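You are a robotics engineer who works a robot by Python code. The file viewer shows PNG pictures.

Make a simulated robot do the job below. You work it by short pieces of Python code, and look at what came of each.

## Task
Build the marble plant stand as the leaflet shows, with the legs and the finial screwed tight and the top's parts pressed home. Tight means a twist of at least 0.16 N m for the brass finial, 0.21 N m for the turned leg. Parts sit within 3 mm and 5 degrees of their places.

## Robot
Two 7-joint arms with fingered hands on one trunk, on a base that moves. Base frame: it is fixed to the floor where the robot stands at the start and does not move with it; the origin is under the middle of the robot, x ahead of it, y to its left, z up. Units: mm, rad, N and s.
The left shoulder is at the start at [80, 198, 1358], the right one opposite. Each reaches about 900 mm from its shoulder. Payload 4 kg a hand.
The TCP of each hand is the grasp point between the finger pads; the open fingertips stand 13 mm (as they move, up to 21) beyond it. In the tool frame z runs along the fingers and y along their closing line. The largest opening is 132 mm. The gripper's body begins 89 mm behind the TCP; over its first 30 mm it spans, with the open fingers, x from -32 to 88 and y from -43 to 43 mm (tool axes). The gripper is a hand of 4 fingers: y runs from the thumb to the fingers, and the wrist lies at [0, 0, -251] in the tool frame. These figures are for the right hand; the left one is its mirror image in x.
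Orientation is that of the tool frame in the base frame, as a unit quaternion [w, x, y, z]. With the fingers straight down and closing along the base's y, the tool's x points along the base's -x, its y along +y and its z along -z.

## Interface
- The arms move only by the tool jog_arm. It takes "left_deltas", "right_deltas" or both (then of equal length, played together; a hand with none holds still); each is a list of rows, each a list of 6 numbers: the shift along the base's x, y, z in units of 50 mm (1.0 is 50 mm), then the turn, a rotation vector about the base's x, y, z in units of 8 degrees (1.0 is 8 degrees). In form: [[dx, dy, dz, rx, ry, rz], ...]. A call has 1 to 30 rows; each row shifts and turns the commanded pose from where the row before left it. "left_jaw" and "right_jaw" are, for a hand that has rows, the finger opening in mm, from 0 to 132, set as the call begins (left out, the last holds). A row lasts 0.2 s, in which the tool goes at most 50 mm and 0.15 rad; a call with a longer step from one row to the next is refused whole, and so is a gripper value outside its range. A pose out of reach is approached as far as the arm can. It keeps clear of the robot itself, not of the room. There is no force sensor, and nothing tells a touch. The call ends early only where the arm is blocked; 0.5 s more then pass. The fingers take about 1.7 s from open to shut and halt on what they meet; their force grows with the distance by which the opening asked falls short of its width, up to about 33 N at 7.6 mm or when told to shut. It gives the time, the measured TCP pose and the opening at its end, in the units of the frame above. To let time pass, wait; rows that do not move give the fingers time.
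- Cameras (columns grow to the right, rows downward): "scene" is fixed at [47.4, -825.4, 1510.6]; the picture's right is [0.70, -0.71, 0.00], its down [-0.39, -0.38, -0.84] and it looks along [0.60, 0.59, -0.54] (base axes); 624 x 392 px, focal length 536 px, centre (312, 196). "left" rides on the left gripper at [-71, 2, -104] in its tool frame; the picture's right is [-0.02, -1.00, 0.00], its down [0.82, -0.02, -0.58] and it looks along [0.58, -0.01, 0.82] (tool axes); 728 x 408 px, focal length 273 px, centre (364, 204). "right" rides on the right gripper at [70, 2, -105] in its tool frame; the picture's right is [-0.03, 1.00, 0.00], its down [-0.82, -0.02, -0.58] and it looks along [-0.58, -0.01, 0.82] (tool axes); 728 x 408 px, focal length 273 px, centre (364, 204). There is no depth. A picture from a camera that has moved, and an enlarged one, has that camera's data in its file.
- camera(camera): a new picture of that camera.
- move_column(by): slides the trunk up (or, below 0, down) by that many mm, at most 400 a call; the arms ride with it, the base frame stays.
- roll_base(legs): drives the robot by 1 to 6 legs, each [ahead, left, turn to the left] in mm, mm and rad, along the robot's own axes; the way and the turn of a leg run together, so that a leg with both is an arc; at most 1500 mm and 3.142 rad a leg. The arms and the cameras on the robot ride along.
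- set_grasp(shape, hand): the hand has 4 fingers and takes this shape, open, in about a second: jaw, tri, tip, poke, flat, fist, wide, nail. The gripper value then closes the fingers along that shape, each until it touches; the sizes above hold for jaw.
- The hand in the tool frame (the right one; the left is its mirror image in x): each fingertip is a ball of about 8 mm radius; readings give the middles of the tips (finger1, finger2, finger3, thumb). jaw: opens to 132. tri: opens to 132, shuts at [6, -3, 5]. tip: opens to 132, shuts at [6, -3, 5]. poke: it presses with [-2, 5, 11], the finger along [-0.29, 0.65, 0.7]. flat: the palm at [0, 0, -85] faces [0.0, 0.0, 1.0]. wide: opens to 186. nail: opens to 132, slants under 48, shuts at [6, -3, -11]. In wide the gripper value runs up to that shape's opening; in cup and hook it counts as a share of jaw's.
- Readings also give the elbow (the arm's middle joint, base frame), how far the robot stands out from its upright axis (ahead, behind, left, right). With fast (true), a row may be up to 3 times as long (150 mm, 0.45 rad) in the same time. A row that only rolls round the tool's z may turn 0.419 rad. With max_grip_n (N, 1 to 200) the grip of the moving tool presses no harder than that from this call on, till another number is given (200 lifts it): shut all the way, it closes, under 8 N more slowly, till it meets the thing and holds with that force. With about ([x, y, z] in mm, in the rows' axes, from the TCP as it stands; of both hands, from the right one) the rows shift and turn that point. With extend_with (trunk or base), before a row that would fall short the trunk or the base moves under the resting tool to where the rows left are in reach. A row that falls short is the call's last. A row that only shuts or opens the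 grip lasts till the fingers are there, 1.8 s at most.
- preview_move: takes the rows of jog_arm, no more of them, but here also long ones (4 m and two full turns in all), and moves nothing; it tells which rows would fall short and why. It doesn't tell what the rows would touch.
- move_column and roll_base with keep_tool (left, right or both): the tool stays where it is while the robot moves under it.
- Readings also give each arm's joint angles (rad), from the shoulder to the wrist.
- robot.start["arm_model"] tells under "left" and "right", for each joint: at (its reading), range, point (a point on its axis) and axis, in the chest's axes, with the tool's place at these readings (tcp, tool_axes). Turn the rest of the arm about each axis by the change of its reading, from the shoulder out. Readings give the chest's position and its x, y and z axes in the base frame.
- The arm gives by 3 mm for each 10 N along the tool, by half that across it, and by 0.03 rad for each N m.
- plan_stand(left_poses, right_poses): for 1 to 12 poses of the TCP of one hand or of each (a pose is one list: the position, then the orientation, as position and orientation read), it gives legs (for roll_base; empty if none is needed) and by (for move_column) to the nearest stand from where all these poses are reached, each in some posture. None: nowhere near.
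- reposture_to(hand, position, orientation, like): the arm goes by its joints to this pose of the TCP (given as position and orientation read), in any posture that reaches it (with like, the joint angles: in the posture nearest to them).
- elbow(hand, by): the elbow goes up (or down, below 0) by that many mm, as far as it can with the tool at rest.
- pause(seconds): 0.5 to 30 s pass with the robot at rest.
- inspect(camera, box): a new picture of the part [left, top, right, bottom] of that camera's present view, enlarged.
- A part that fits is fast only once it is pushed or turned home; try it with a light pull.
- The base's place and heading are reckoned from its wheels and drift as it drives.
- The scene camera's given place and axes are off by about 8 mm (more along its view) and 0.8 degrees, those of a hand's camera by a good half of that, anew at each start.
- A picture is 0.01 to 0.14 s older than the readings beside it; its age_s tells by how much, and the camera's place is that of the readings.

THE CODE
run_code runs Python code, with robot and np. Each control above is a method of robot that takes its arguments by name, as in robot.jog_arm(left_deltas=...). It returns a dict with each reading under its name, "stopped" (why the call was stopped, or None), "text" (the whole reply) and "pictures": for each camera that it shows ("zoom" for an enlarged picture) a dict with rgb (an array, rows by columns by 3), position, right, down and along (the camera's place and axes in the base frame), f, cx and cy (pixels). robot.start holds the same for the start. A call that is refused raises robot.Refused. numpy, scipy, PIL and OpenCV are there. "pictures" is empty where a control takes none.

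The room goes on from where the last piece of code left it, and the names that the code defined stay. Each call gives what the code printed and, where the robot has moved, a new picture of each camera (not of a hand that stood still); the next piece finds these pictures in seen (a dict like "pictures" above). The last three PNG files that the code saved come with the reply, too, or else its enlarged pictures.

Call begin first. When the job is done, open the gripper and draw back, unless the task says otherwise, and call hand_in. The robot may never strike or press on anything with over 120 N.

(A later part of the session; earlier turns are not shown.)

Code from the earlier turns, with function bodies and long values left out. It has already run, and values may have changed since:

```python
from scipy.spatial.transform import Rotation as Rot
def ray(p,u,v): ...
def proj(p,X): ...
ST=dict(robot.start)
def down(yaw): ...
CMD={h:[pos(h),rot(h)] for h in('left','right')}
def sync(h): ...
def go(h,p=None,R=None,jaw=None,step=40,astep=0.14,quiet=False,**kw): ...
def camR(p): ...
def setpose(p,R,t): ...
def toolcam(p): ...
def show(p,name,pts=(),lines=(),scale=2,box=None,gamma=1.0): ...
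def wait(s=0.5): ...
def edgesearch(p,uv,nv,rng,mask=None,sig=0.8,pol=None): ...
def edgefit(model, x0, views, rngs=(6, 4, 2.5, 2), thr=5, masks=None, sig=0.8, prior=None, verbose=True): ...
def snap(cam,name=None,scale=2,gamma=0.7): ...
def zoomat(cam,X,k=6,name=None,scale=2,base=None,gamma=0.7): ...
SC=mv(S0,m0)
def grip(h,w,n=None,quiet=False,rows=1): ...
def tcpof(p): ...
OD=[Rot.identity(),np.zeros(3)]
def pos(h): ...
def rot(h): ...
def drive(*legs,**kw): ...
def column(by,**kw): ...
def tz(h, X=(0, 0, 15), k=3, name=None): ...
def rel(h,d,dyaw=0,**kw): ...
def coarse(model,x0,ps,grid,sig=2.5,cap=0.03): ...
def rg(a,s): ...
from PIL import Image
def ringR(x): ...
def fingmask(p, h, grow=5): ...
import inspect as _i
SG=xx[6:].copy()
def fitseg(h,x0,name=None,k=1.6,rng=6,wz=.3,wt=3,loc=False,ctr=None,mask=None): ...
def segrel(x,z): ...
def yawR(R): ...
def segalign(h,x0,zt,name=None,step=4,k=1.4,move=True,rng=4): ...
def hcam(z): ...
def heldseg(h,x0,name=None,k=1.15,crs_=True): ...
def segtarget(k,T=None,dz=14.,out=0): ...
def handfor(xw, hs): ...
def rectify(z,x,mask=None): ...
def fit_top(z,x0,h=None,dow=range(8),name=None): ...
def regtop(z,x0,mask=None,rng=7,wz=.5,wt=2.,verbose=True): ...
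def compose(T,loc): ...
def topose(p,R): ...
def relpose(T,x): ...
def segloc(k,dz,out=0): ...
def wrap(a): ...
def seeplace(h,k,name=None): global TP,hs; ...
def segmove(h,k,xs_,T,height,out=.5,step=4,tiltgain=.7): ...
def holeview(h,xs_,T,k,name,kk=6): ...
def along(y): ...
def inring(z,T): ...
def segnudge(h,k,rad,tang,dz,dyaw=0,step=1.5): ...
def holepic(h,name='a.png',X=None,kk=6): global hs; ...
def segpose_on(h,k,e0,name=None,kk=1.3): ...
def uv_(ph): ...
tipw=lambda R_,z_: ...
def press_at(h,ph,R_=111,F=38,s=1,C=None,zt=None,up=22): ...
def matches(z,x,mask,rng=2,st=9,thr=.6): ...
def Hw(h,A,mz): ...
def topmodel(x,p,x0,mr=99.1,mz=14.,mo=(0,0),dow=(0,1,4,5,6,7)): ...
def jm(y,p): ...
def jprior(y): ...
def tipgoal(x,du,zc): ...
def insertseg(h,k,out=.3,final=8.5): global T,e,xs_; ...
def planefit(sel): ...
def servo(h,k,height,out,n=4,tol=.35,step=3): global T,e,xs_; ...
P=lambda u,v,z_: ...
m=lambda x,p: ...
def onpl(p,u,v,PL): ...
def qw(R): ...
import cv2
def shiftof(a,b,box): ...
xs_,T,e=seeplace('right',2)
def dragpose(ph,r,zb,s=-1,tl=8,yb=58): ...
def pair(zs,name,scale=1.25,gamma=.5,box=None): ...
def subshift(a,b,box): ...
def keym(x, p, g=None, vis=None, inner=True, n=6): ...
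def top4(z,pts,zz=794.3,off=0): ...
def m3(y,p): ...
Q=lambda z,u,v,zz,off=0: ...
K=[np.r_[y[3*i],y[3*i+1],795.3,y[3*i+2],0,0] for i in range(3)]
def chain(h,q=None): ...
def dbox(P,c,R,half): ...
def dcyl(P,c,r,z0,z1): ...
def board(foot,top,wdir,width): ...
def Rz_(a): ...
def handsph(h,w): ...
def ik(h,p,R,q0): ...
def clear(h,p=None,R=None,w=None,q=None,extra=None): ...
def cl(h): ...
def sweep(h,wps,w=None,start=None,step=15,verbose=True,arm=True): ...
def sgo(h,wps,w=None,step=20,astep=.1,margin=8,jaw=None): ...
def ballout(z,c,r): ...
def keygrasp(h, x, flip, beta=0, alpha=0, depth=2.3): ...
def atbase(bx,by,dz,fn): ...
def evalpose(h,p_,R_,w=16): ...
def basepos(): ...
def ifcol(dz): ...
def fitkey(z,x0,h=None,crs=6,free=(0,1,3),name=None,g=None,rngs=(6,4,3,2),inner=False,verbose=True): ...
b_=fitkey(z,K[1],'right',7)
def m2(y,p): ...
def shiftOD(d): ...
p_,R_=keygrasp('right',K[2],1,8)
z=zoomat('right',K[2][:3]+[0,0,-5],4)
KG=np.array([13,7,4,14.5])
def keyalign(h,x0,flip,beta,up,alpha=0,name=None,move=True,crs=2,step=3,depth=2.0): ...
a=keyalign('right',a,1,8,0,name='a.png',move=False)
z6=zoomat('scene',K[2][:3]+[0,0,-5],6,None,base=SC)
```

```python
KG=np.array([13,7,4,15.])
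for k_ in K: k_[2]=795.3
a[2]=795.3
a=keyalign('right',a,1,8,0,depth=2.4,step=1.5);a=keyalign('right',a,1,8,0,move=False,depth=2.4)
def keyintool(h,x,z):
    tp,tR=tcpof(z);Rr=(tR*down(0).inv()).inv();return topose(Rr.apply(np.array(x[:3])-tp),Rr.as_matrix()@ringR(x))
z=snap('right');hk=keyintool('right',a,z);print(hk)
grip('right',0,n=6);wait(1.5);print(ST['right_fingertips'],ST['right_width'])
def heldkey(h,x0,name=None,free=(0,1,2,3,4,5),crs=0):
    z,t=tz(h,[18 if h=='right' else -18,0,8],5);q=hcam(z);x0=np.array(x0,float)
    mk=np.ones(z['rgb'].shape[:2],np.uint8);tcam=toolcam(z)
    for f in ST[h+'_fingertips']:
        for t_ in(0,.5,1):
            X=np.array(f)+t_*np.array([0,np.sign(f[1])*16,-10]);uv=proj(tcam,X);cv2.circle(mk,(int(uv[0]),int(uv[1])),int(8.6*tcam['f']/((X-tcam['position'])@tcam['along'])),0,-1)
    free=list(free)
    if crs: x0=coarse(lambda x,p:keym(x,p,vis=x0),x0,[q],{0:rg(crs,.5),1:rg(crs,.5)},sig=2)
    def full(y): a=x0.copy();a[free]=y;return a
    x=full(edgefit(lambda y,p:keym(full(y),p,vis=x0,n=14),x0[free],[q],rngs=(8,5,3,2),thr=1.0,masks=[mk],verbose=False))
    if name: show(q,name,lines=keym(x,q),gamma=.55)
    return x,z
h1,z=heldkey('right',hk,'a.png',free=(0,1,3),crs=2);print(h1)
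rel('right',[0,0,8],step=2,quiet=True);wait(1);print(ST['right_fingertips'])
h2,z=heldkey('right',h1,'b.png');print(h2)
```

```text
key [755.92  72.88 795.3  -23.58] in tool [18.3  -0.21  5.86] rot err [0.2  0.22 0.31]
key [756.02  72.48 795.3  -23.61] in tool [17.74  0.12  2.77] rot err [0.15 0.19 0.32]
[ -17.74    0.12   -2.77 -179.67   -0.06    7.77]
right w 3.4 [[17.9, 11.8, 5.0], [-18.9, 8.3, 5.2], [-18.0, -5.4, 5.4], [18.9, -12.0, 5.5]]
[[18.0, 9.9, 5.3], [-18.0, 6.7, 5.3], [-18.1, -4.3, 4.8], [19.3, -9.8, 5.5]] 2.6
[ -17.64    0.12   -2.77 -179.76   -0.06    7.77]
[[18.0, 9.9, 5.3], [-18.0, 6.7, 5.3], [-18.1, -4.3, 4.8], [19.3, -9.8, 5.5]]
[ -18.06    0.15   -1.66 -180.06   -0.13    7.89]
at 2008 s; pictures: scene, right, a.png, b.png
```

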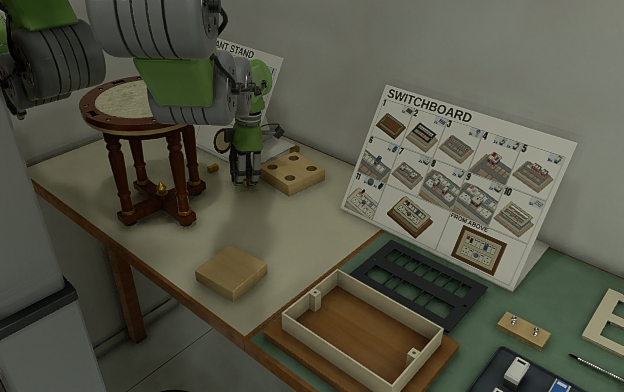

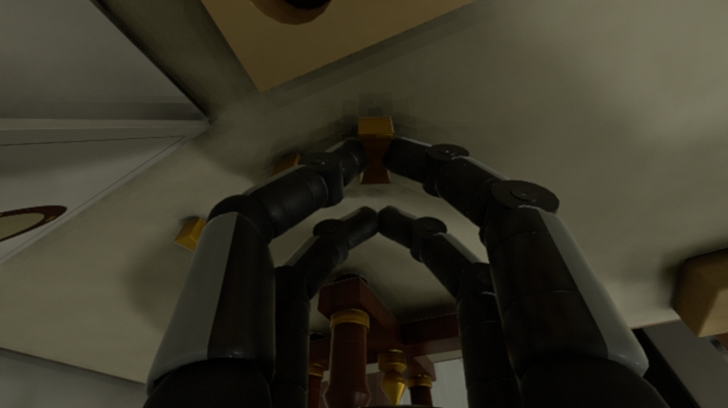

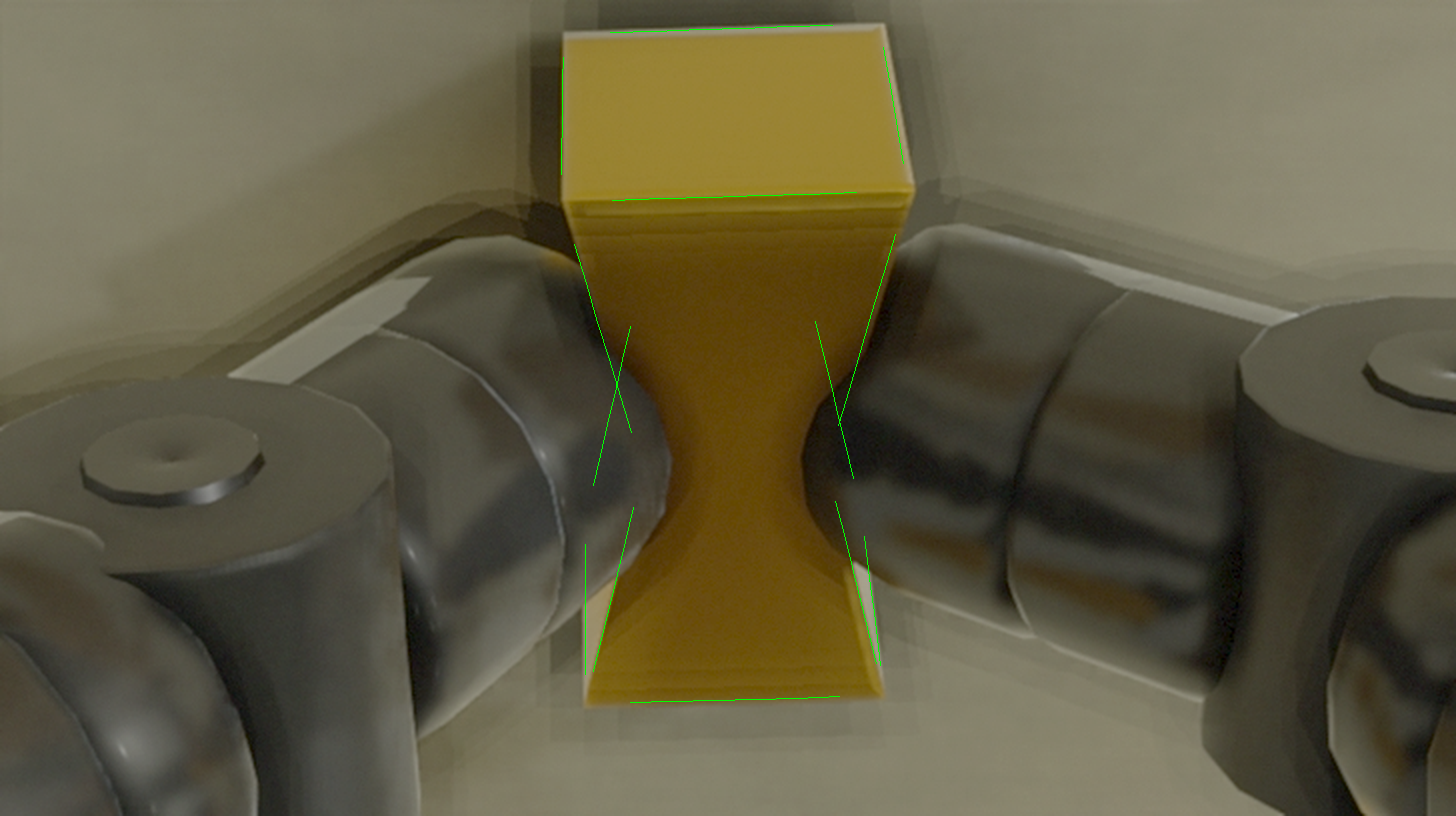

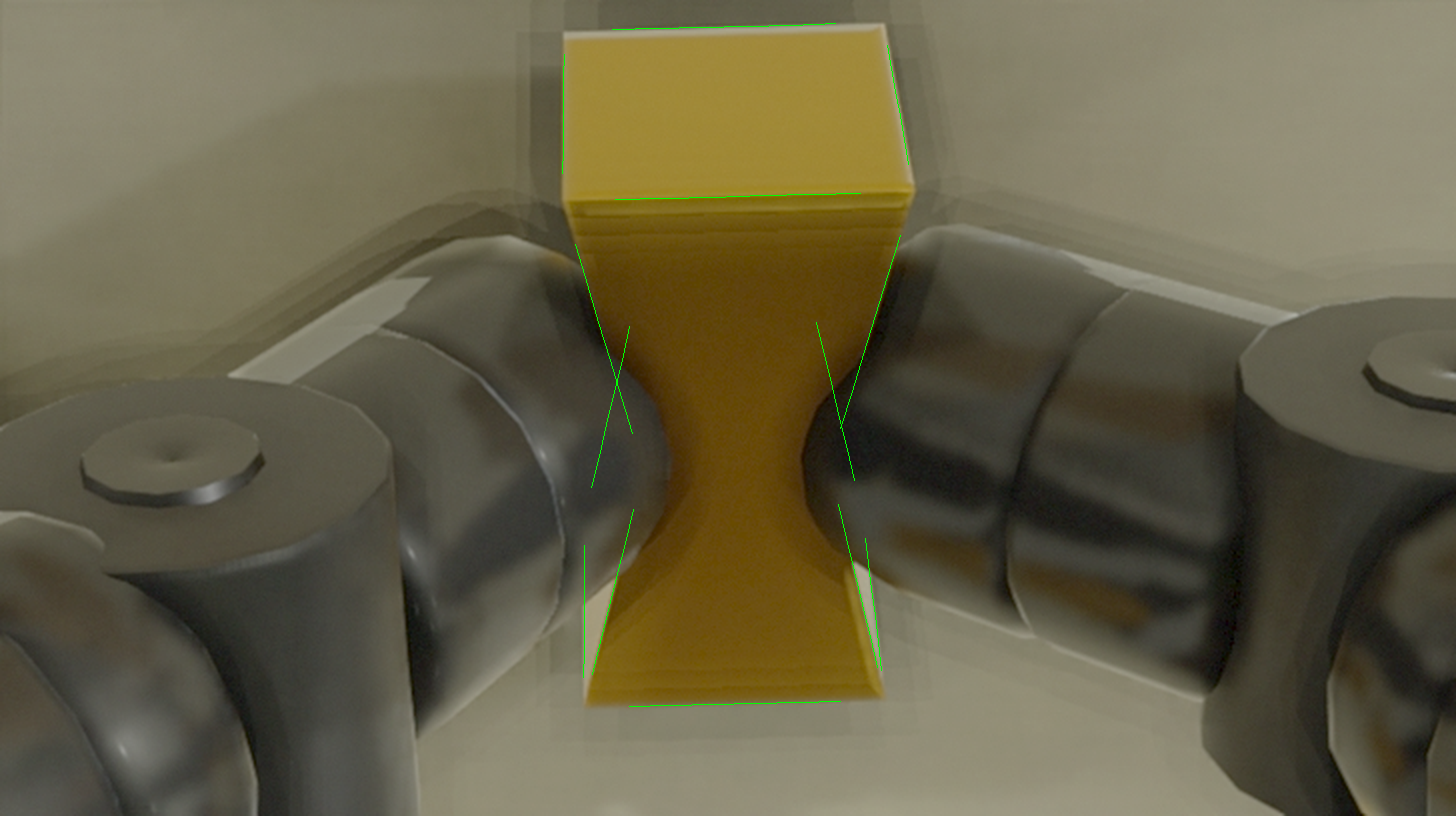

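```python
hk=h2.copy();hk[2]=-2.1;R_=CMD['right'][1];p0=CMD['right'][0]
sgo('right',[(p0+[0,-5,25],R_),((735,0,880),R_),((720,-90,960),R_),((700,-110,1025),R_)],w=8,step=20,margin=15)
column(ST['trunk travel left (down, up)'][1]);cl('left');cl('right')
def keyhand(h,xw,hk):
    # hand pose that puts the held key at pose xw
    Rh=Rot.from_matrix(ringR(xw)@ringR(hk).T);return np.array(xw[:3])-Rh.apply(hk[:3]),Rh*down(0)
def slotpose(T,j,height=0,flip=0): return compose(T,np.r_[115*uv_(90*j)[0][:2],14+15+height,90*j+90+180*flip,0,0])
TP=np.array([552.5,145.5,1043.3,-.8,0,0])
for fl in(0,1):
    p_,R_=keyhand('right',slotpose(TP,3,16,fl),hk);print(fl,p_,yawR(R_),R_.apply([0,0,1]))
h2,z=heldkey('right',hk);print(h2)
```

```text
sweep [(23.8, 'block', 'finger', [741.0, 79.0, 823.0]), (34.6, 'top', 'forearm', [741.0, 79.0, 823.0]), (40.9, 'cross', 'finger', [741.0, 79.0, 823.0])] ikerr 0.1
every row is in reach
right pos [ 699.35 -110.88 1024.  ] err [-0.65 -0.88 -1.  ] rerr [ 0.16 -0.31 -0.17] w 2.6 q [-0.43 -0.34  1.68  0.61  2.02  2.8  -1.92]
right clear [(119.6, 'top', 'finger'), (153.2, 'legs', 'finger'), (193.1, 'leaf2', 'cam'), (223.5, 'block', 'finger')]
None [275.7, -105.8, 1423.3]
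left clear [(58.5, 'lwall', 'finger'), (111.5, 'top', 'elbow'), (157.7, 'legs', 'elbow'), (304.0, 'cross', 'finger')]
right clear [(132.9, 'top', 'finger'), (176.3, 'legs', 'finger'), (228.8, 'wall', 'cam'), (230.0, 'leaf2', 'cam')]
0 [ 533.29   30.89 1092.86] 179.25544576213602 [-0.14 -0.   -0.99]
1 [ 568.5    30.13 1092.86] -0.7445542378640134 [ 0.14  0.   -0.99]
[ -17.46    0.14   -3.14 -180.13   -0.28    6.83]
at 2014 s; pictures: scene, right, left, 2957_zoom.png
```

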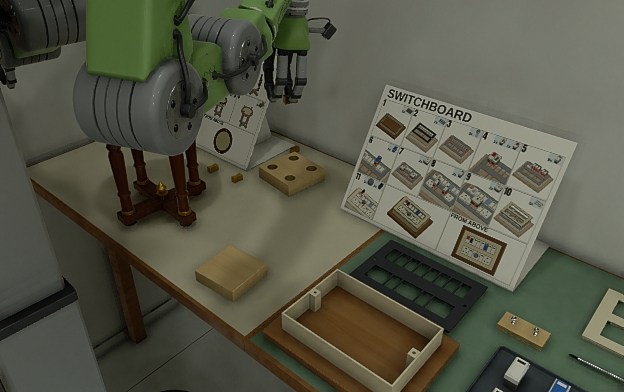

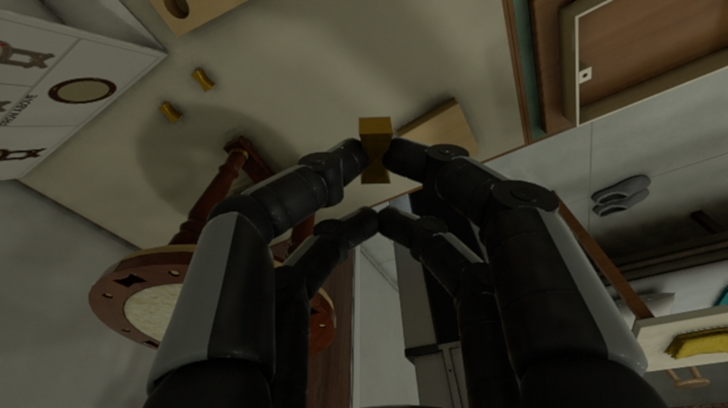

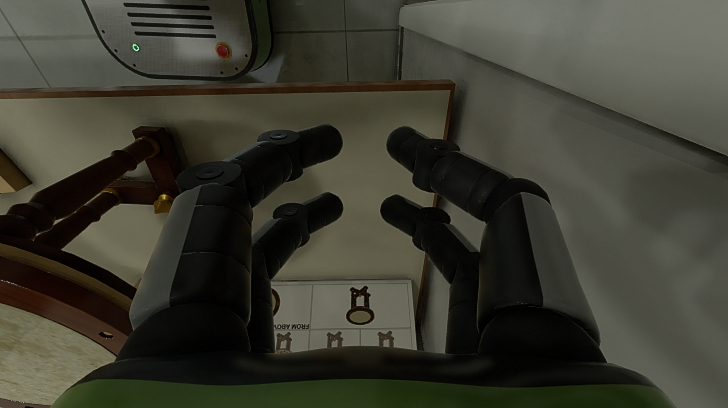

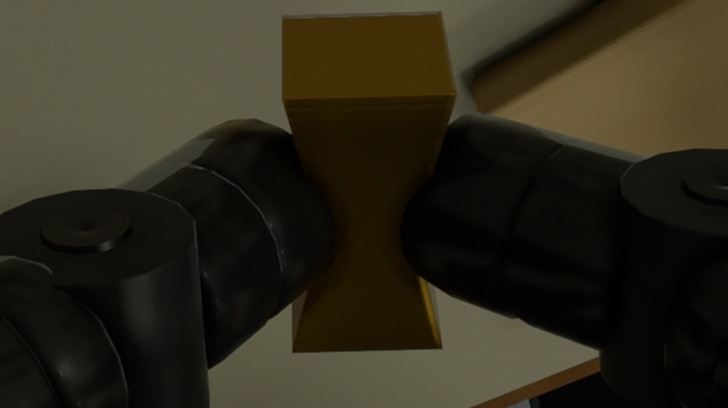

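```python
drive([-70,0,0]);cl('left');cl('right')
p_,R_=keyhand('right',slotpose(TP,3,18,1),hk)
Rm=Rot.from_euler('z',80,degrees=True)*R_
sgo('right',[((640,-80,1100),Rm),((610,-40,1102),R_),(p_+[0,0,5],R_),(p_,R_)],w=8,step=20,astep=.12,margin=12);wait(.6)
p=snap('right');T=regtop(p,TP,fingmask(p,'right',3),rng=10);T=regtop(p,T,fingmask(p,'right',3))
print(SG)
def slotm(x,p=None,g=None,n=10):
    # x: pose of the slot's mouth centre, long axis along yaw
    L,a,b,gap=SL if g is None else g;out=[];Tt=lambda Q:np.array(x[:3])+np.asarray(Q)@ringR(x).T;seg_=lambda A,B:np.linspace(np.array(A)*.85+np.array(B)*.15,np.array(A)*.15+np.array(B)*.85,n)
    for s_ in(-1,1):
        V=[[s_*gap,-b,0],[s_*L,-a,0],[s_*L,a,0],[s_*gap,b,0]]
        out+=[Tt(seg_(V[i],V[i+1])) for i in range(3)]
    return out
SL=np.array([13.3,7.5,4.6,.38])
xs=slotpose(T,3,-15,1)
z=zoomat('right',xs[:3]+[0,0,6],3.5);show(z,'a.png',gamma=.5,lines=slotm(xs))
```

```text
None [202.5, -108.8, -0.017] [205.7, -105.7, 1424.3] [531.0, 275.0, 602.0, 291.0]
left clear [(56.6, 'lwall', 'finger'), (140.7, 'top', 'elbow'), (180.5, 'legs', 'elbow'), (341.2, 'cross', 'finger')]
right clear [(106.0, 'top', 'finger'), (138.2, 'legs', 'finger'), (279.5, 'mblock', 'finger'), (288.7, 'leaf2', 'cam')]
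sweep [(19.9, 'top', 'finger', [568.0, 30.0, 1095.0]), (67.9, 'legs', 'finger', [568.0, 30.0, 1095.0]), (266.9, 'cross', 'finger', [568.0, 30.0, 1095.0])] ikerr 0.0
every row is in reach
right pos [ 568.25   30.01 1095.8 ] err [-0.24 -0.12  0.94] rerr [-0.02  0.21  0.06] w 2.6 q [-0.92 -0.24  1.36  0.96  1.94  2.63  1.36]
right clear [(20.9, 'top', 'finger'), (68.9, 'legs', 'finger'), (267.9, 'cross', 'finger'), (295.4, 'mblock', 'finger')]
regtop [ 554.18  144.16 1043.49   -0.9    -0.3     0.03] n 107 med mm 0.08
regtop [ 554.17  144.15 1043.5    -0.9    -0.31    0.03] n 107 med mm 0.08
[100.05 129.52   0.38 115.    22.     4.44  13.1    4.81   7.49 115.  ]
at 2024 s; pictures: scene, right, left, a.png
```

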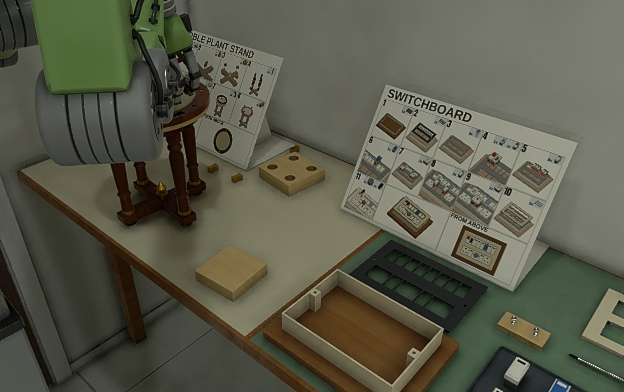

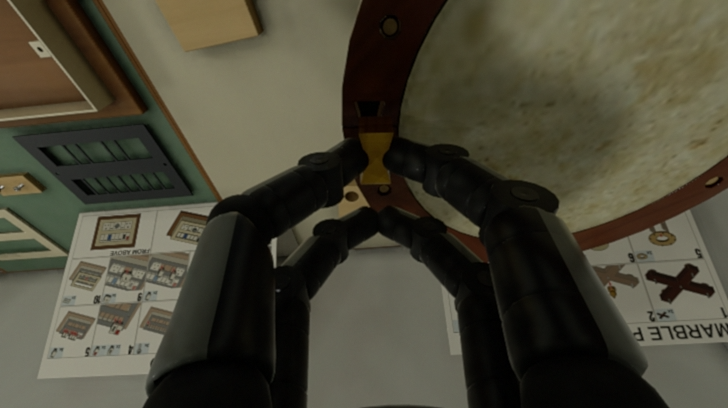

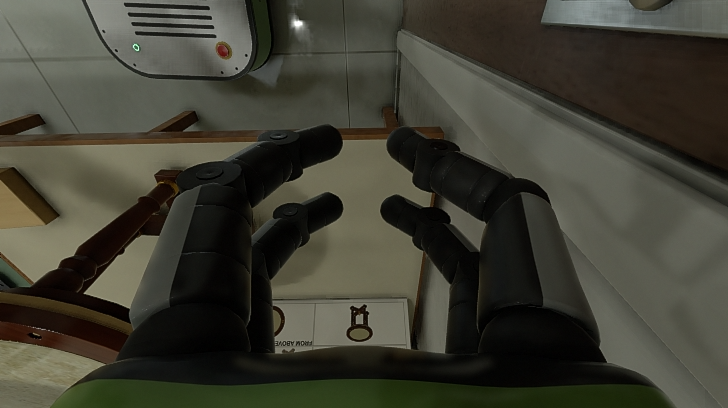

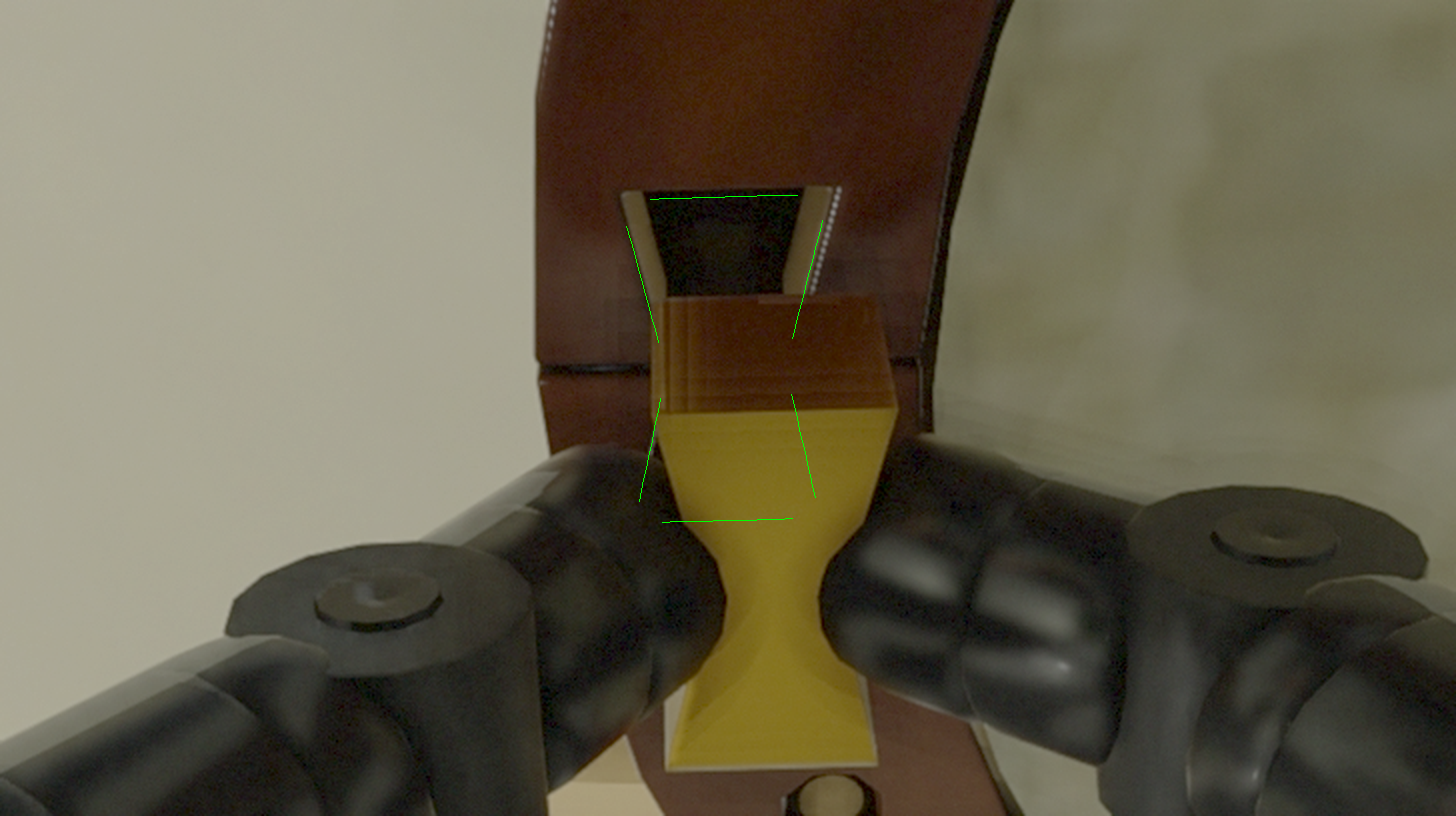

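```python
rel('right',[22,0,-3],step=8,quiet=True);wait(.6)
p=snap('right');T=regtop(p,T,fingmask(p,'right',3));xs=slotpose(T,3,-15,1)
z=zoomat('right',xs[:3],5)
def fitslot(z,xs,geom=False,mask=None,name=None,verbose=True):
    f=lambda y:compose(xs,np.array([y[0],y[1],0,y[2],0,0]))
    y=edgefit(lambda y,p:slotm(f(y),p,np.r_[y[3:6],.38] if geom else None),np.r_[0,0,0,SL[:3]] if geom else np.zeros(3),[z],rngs=(8,6,4,3),thr=1.,masks=None if mask is None else [mask],verbose=verbose)
    if name: show(z,name,gamma=.45,lines=slotm(f(y),z,np.r_[y[3:6],.38] if geom else None))
    return y
y=fitslot(z,xs,True,name='a.png');show(z,'b.png',gamma=.45)
```

```text
regtop [ 555.53  143.4  1043.45   -0.88   -0.13    0.15] n 95 med mm 0.08
fit [ 0.1  -0.44  0.17 13.5   7.73  4.69] n 60 med 0.32
at 2025 s; pictures: scene, right, a.png, b.png
```

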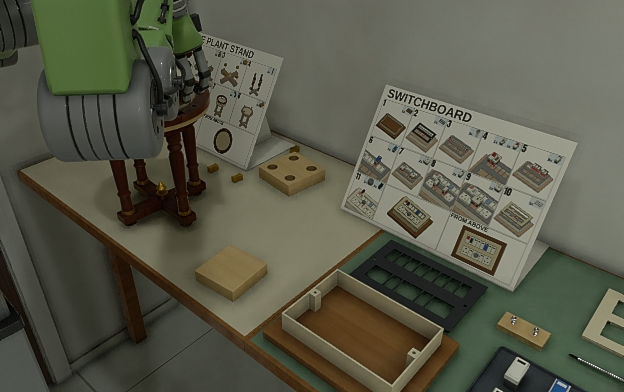

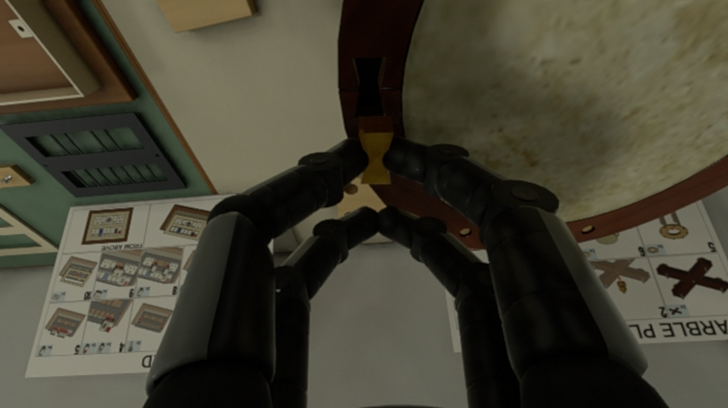

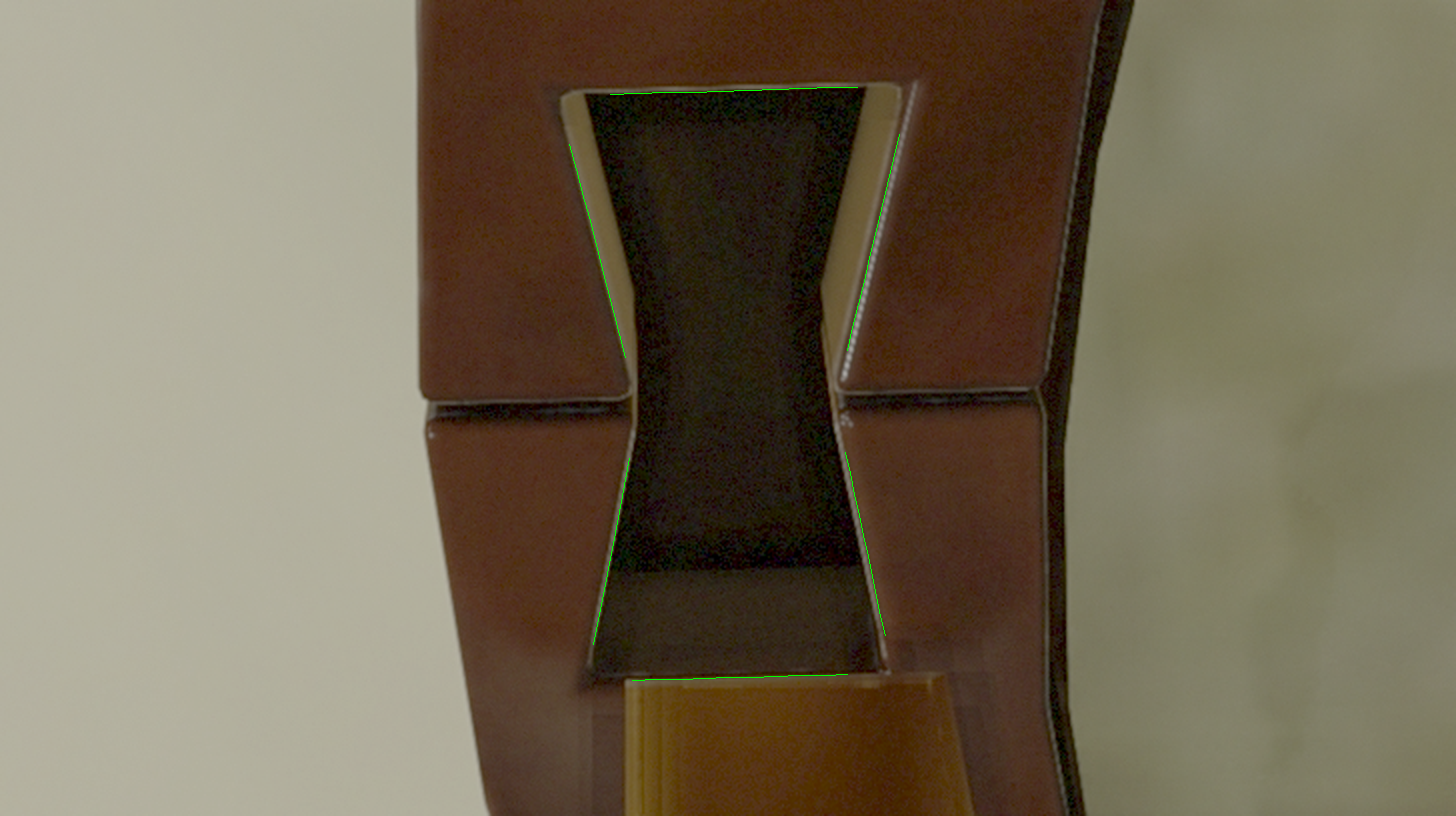

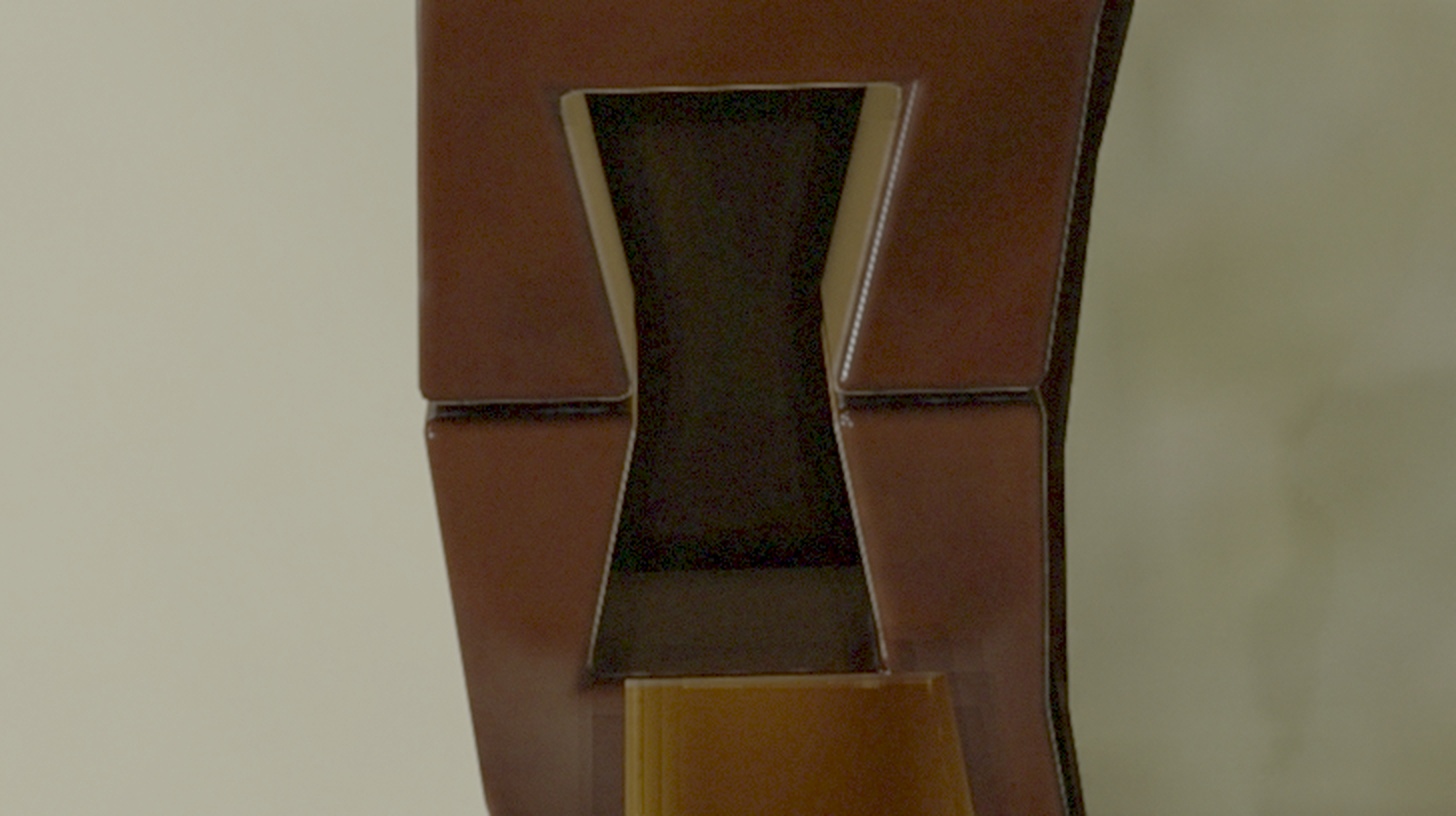

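```python
SL=np.array([13.45,7.7,4.7,.38]);soff=np.array([0.05,-.44,0,.17,0,0]);J=3;FL=1;TP=np.r_[T[:4],0,0]
def seekey(h,name=None,free=(0,1,3,4,5)):
    global hk,TP,xk,xs,e
    p=snap(h);tp,tR=tcpof(p);Tn=regtop(p,TP,fingmask(p,h,3),verbose=False);TP=np.r_[Tn[:4],0,0]
    hk,z=heldkey(h,hk,free=free);Rh=tR*down(0).inv()
    xk=topose(tp+Rh.apply(hk[:3]),Rh.as_matrix()@ringR(hk));xs=compose(slotpose(Tn,J,-15,FL),soff)
    xb=compose(xk,np.array([0,0,-15.,0,0,0]));e=relpose(xs,xb);e[3]=wrap(e[3])
    print('hk',hk.round(2),'| e long %.2f lat %.2f h %.2f yaw %.2f roll %.2f pitch %.2f'%tuple(e),'| dz %.1f'%(pos(h)[2]-CMD[h][0][2]))
    if name:
        z=zoomat(h,xk[:3]-[0,0,9],5);a=show(z,None,gamma=.45,box=(164,0,564,408));b=show(z,None,gamma=.45,lines=keym(xk,z)+slotm(xs),box=(164,0,564,408))
        im=Image.new('RGB',(1600,816));im.paste(a,(0,0));im.paste(b,(800,0));im.save(name)
    return e
def keymove(h,height,g=.8,step=2,gr=.7,lo=0,la=0):
    Rs=ringR(xs);d=Rs@np.array([(lo-e[0])*g,(la-e[1])*g,height-e[2]])
    dR=Rot.from_rotvec(Rs@np.radians([-e[4]*gr*.6,-e[5]*gr*.6,-e[3]*gr]));c=xk[:3]-[0,0,15]
    go(h,c+d+dR.apply(CMD[h][0]-c),dR*CMD[h][1],step=step,quiet=True);wait(.6)
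seekey('right');keymove('right',7,g=1,step=6);seekey('right');keymove('right',4);seekey('right');keymove('right',1.8,step=1);seekey('right','a.png')
```

```text
hk [ -18.04    0.13   -2.1  -180.08   -0.02    7.59] | e long -18.54 lat -1.65 h 16.81 yaw 0.01 roll -0.28 pitch 0.28 | dz 1.8
hk [ -18.05    0.1    -2.1  -180.16   -0.44    7.53] | e long 0.80 lat 0.29 h 7.61 yaw -0.10 roll 0.53 pitch -0.11 | dz 2.5
hk [ -18.05    0.17   -2.1  -180.08   -0.27    7.61] | e long -0.79 lat 0.38 h 2.13 yaw 0.03 roll 0.14 pitch 0.09 | dz 0.4
hk [ -18.05    0.19   -2.1  -180.14   -0.44    7.6 ] | e long -0.17 lat 0.97 h 1.68 yaw -0.04 roll 0.34 pitch 0.08 | dz 0.1
at 2030 s; pictures: scene, right, a.png
```

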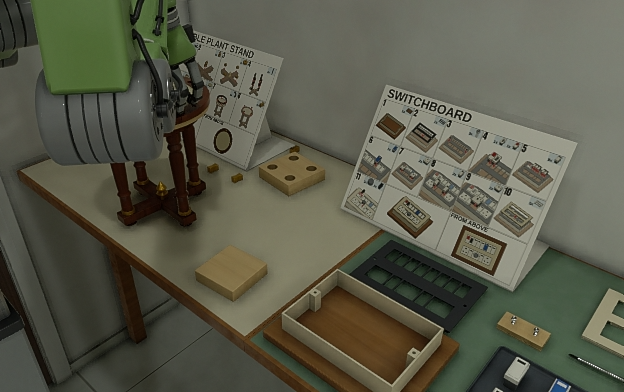

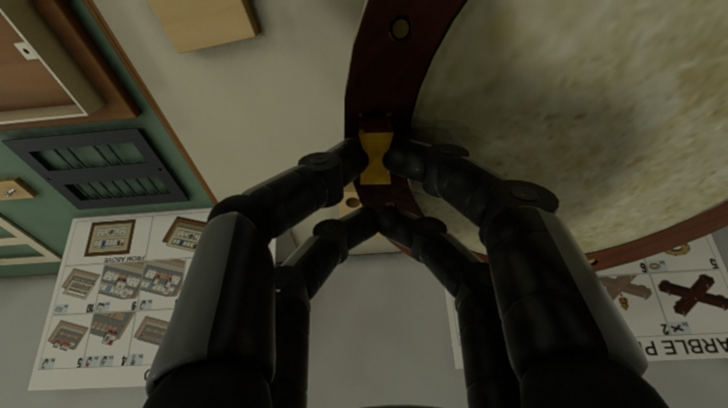

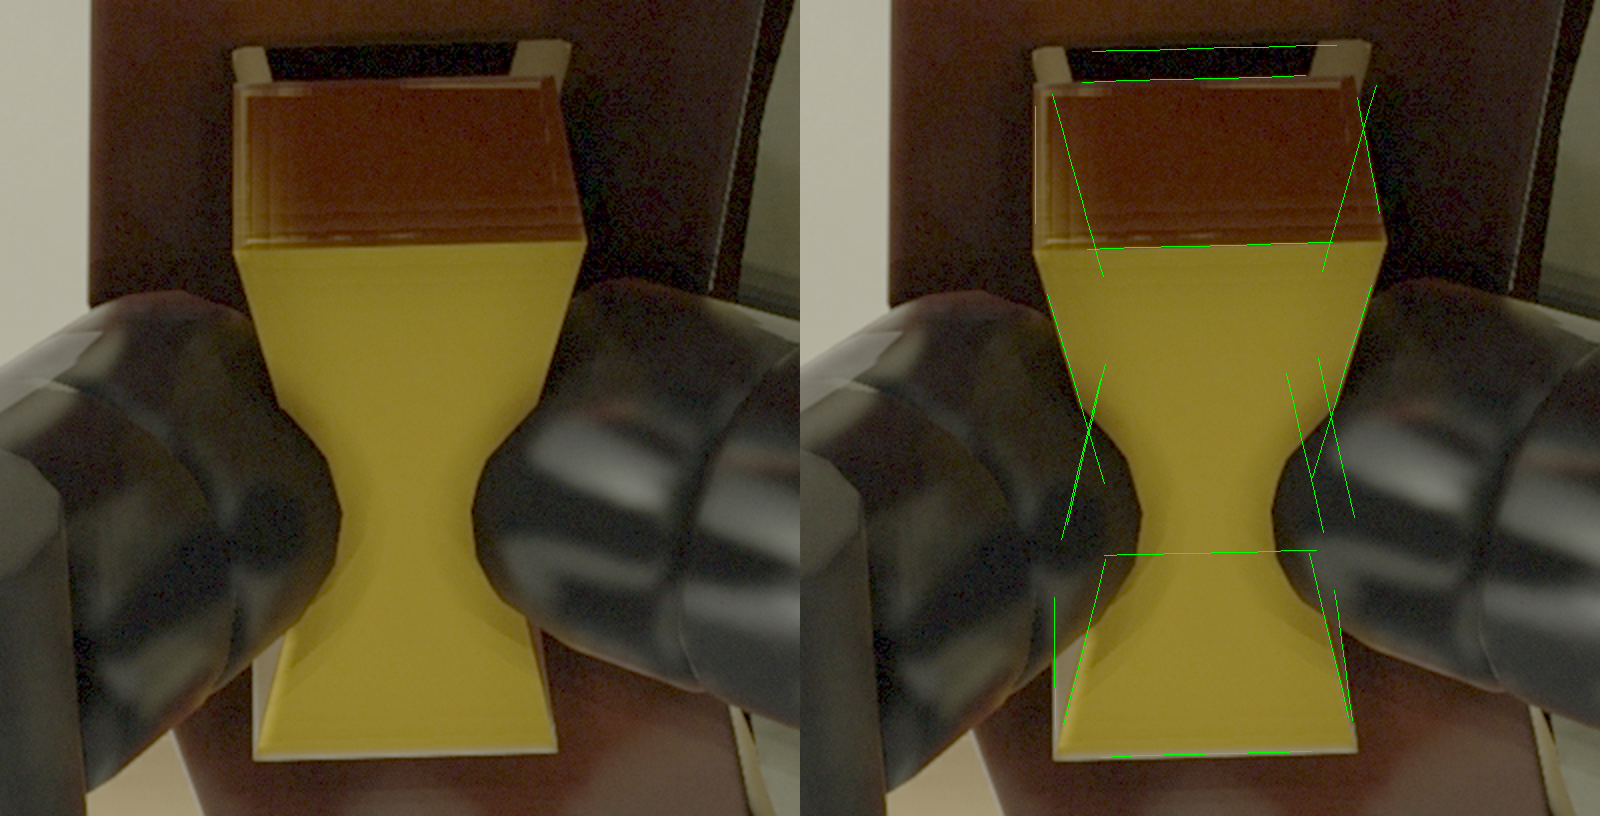

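```python
def calslot(z,xs0):
    # near-side edges of slot and rim in the slot's frame, from a picture that shows the whole slot
    Rs=ringR(xs0);c=Rs.T@(z['position']-xs0[:3]);sn=np.sign(c[0]);out=np.sign((Rs.T@(xs0[:3]-TP[:3]))[1]);L,a,b,gap=SL
    s_=np.linspace(4,16.5,14);t=np.linspace(.80,.97,6)
    Q=[np.c_[sn*s_,out*(14.55-.055*s_),0*s_],np.c_[sn*s_,out*(np.sqrt(100.05**2-s_**2)-115),0*s_],np.c_[sn*L+0*s_,np.linspace(-4.5,4.5,14),0*s_]]
    Q+=[np.c_[sn*L*t,q*(b+(a-b)*t),0*t] for q in(-1,1)]
    res=[]
    for i,q in enumerate(Q):
        uv=proj(z,xs0[:3]+q@Rs.T);tt=np.gradient(uv,axis=0);tt/=np.linalg.norm(tt,axis=1,keepdims=True);nv=np.c_[-tt[:,1],tt[:,0]]
        ee,st,ok=edgesearch(z,uv,nv,9 if i<2 else 4);o=np.array([ray(z,*w)[1] for w in ee]);n=Rs[:,2];X=z['position']+o*(((xs0[:3]-z['position'])@n)/(o@n))[:,None];X=(X-xs0[:3])@Rs
        ax=0 if i==2 else 1;d=X[:,ax]-q[:,ax];k_=np.arange(len(q));pf=np.polyfit(k_[ok],d[ok],1 if i<2 else 0);q=q.copy();q[:,ax]+=np.polyval(pf,k_);res.append(q)
        print(i,np.round(pf,2),np.std(d[ok]-np.polyval(pf,k_[ok])).round(2),end='; ')
    print();return res
zc=z;xsc=compose(slotpose(T,3,-15,1),soff);NE=calslot(zc,xsc)
def nem(x,p=None): return [np.array(x[:3])+q@ringR(x).T for q in NE]
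def seekey(h,name=None,free=(0,1,3,4,5)):
    global hk,TP,xk,xs,e
    p=snap(h);tp,tR=tcpof(p);Tn=regtop(p,TP,fingmask(p,h,3),verbose=False);TP=np.r_[Tn[:4],0,0]
    hk,_=heldkey(h,hk,free=free);Rh=tR*down(0).inv()
    xk=topose(tp+Rh.apply(hk[:3]),Rh.as_matrix()@ringR(hk));x0=compose(slotpose(Tn,J,-15,FL),soff)
    z=zoomat(h,xk[:3]*.4+x0[:3]*.6+rot(h).apply([2 if h=='right' else -2,0,0]),4.6);setpose(z,camR(p),p['position'])
    mk=np.ones(z['rgb'].shape[:2],np.uint8);V=np.array([[13*i,7*j,k_] for i in(-1,1) for j in(-1,1) for k_ in(0,-15)])
    cv2.fillConvexPoly(mk,cv2.convexHull(proj(z,xk[:3]+V@ringR(xk).T).astype(np.int32)),0);mk=cv2.erode(mk,np.ones((9,9),np.uint8))*fingmask(z,h,-8)
    f=lambda y:compose(x0,np.array([y[0],y[1],y[2],y[3],0,0]))
    y=edgefit(lambda y,p:nem(f(y)),np.zeros(4),[z],rngs=(10,6,4,3),thr=1.,masks=[mk],prior=lambda y:np.r_[y[0]*.2,y[2]*.4,y[3]*2],verbose=False);xs=f(y)
    xb=compose(xk,np.array([0,0,-15.,0,0,0]));e=relpose(xs,xb);e[3]=wrap(e[3])
    print('hk',hk.round(2),'corr',y.round(2),'| e long %.2f lat %.2f h %.2f yaw %.2f roll %.2f pitch %.2f'%tuple(e),'| dz %.1f'%(pos(h)[2]-CMD[h][0][2]))
    if name:
        a=show(z,None,gamma=.45,box=(164,0,564,408));b=show(z,None,gamma=.45,lines=keym(xk,z)+nem(xs),box=(164,0,564,408))
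        im=Image.new('RGB',(1600,816));im.paste(a,(0,0));im.paste(b,(800,0));im.save(name)
    return e
seekey('right','a.png')
```

```text
0 [-0.03  0.33] 0.02; 1 [ 0.15 -1.54] 0.18; 2 [0.12] 0.02; 3 [-0.04] 0.02; 4 [0.] 0.04; 
hk [ -18.05    0.18   -2.1  -180.13   -0.43    7.63] corr [-0.29  0.47 -0.89  0.09] | e long 0.11 lat 0.40 h 2.47 yaw -0.13 roll 0.32 pitch 0.06 | dz 0.1
at 2030 s; pictures: a.png
```

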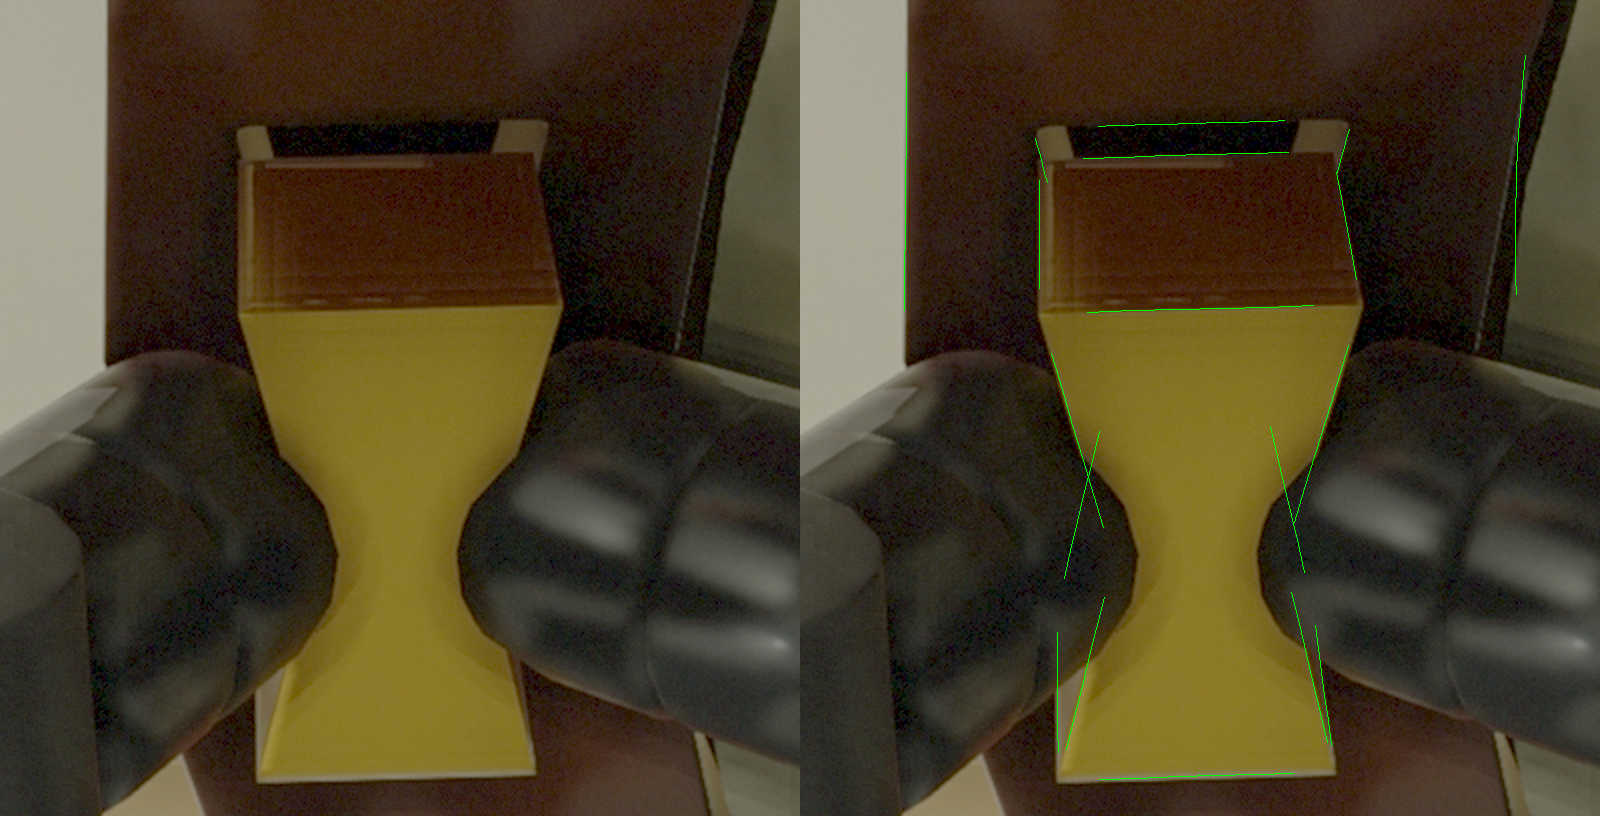

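```python
NE=[NE[0]]+NE[2:]
src=_i.getsource(seekey).replace("y[2]*.4","y[2]*30").replace("f=lambda y:compose(x0,np.array([y[0],y[1],y[2],y[3],0,0]))","f=lambda y:compose(x0,np.array([y[0],y[1],0,y[3],0,0]))")
exec(src);SEEKEY_SRC=src
seekey('right')
for i in range(4):
    keymove('right',1.2,g=.7,step=.6,gr=0);seekey('right')
    if abs(e[0])<.25 and abs(e[1])<.22: break
seekey('right','a.png')
```

```text
hk [ -18.05    0.18   -2.1  -180.13   -0.43    7.59] corr [0.13 0.44 0.   0.04] | e long -0.32 lat 0.46 h 1.57 yaw -0.06 roll 0.31 pitch 0.07 | dz 0.1
hk [ -18.05    0.21   -2.1  -180.31   -0.59    7.6 ] corr [0.1  0.24 0.   0.12] | e long 0.14 lat -0.55 h 1.70 yaw -0.33 roll 0.43 pitch 0.08 | dz 1.1
hk [ -18.05    0.21   -2.1  -180.3    -0.8     7.62] corr [0.68 0.26 0.   0.08] | e long -0.59 lat 0.41 h 1.09 yaw -0.31 roll 0.67 pitch 0.06 | dz 1.5
hk [ -18.06    0.2    -2.1  -180.22   -0.39    7.62] corr [0.1  0.31 0.   0.04] | e long 0.52 lat -0.76 h 1.46 yaw -0.16 roll 0.26 pitch 0.09 | dz 1.0
hk [ -18.05    0.15   -2.1  -179.98   -0.52    7.56] corr [1.1  0.12 0.   0.14] | e long -0.74 lat 0.30 h 0.54 yaw -0.04 roll 0.32 pitch 0.12 | dz 1.2
hk [ -18.05    0.2    -2.1  -180.25   -0.37    7.61] corr [0.09 0.27 0.   0.3 ] | e long 0.33 lat 0.16 h 0.70 yaw -0.45 roll 0.22 pitch 0.09 | dz 1.2
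at 2035 s; pictures: scene, a.png
```

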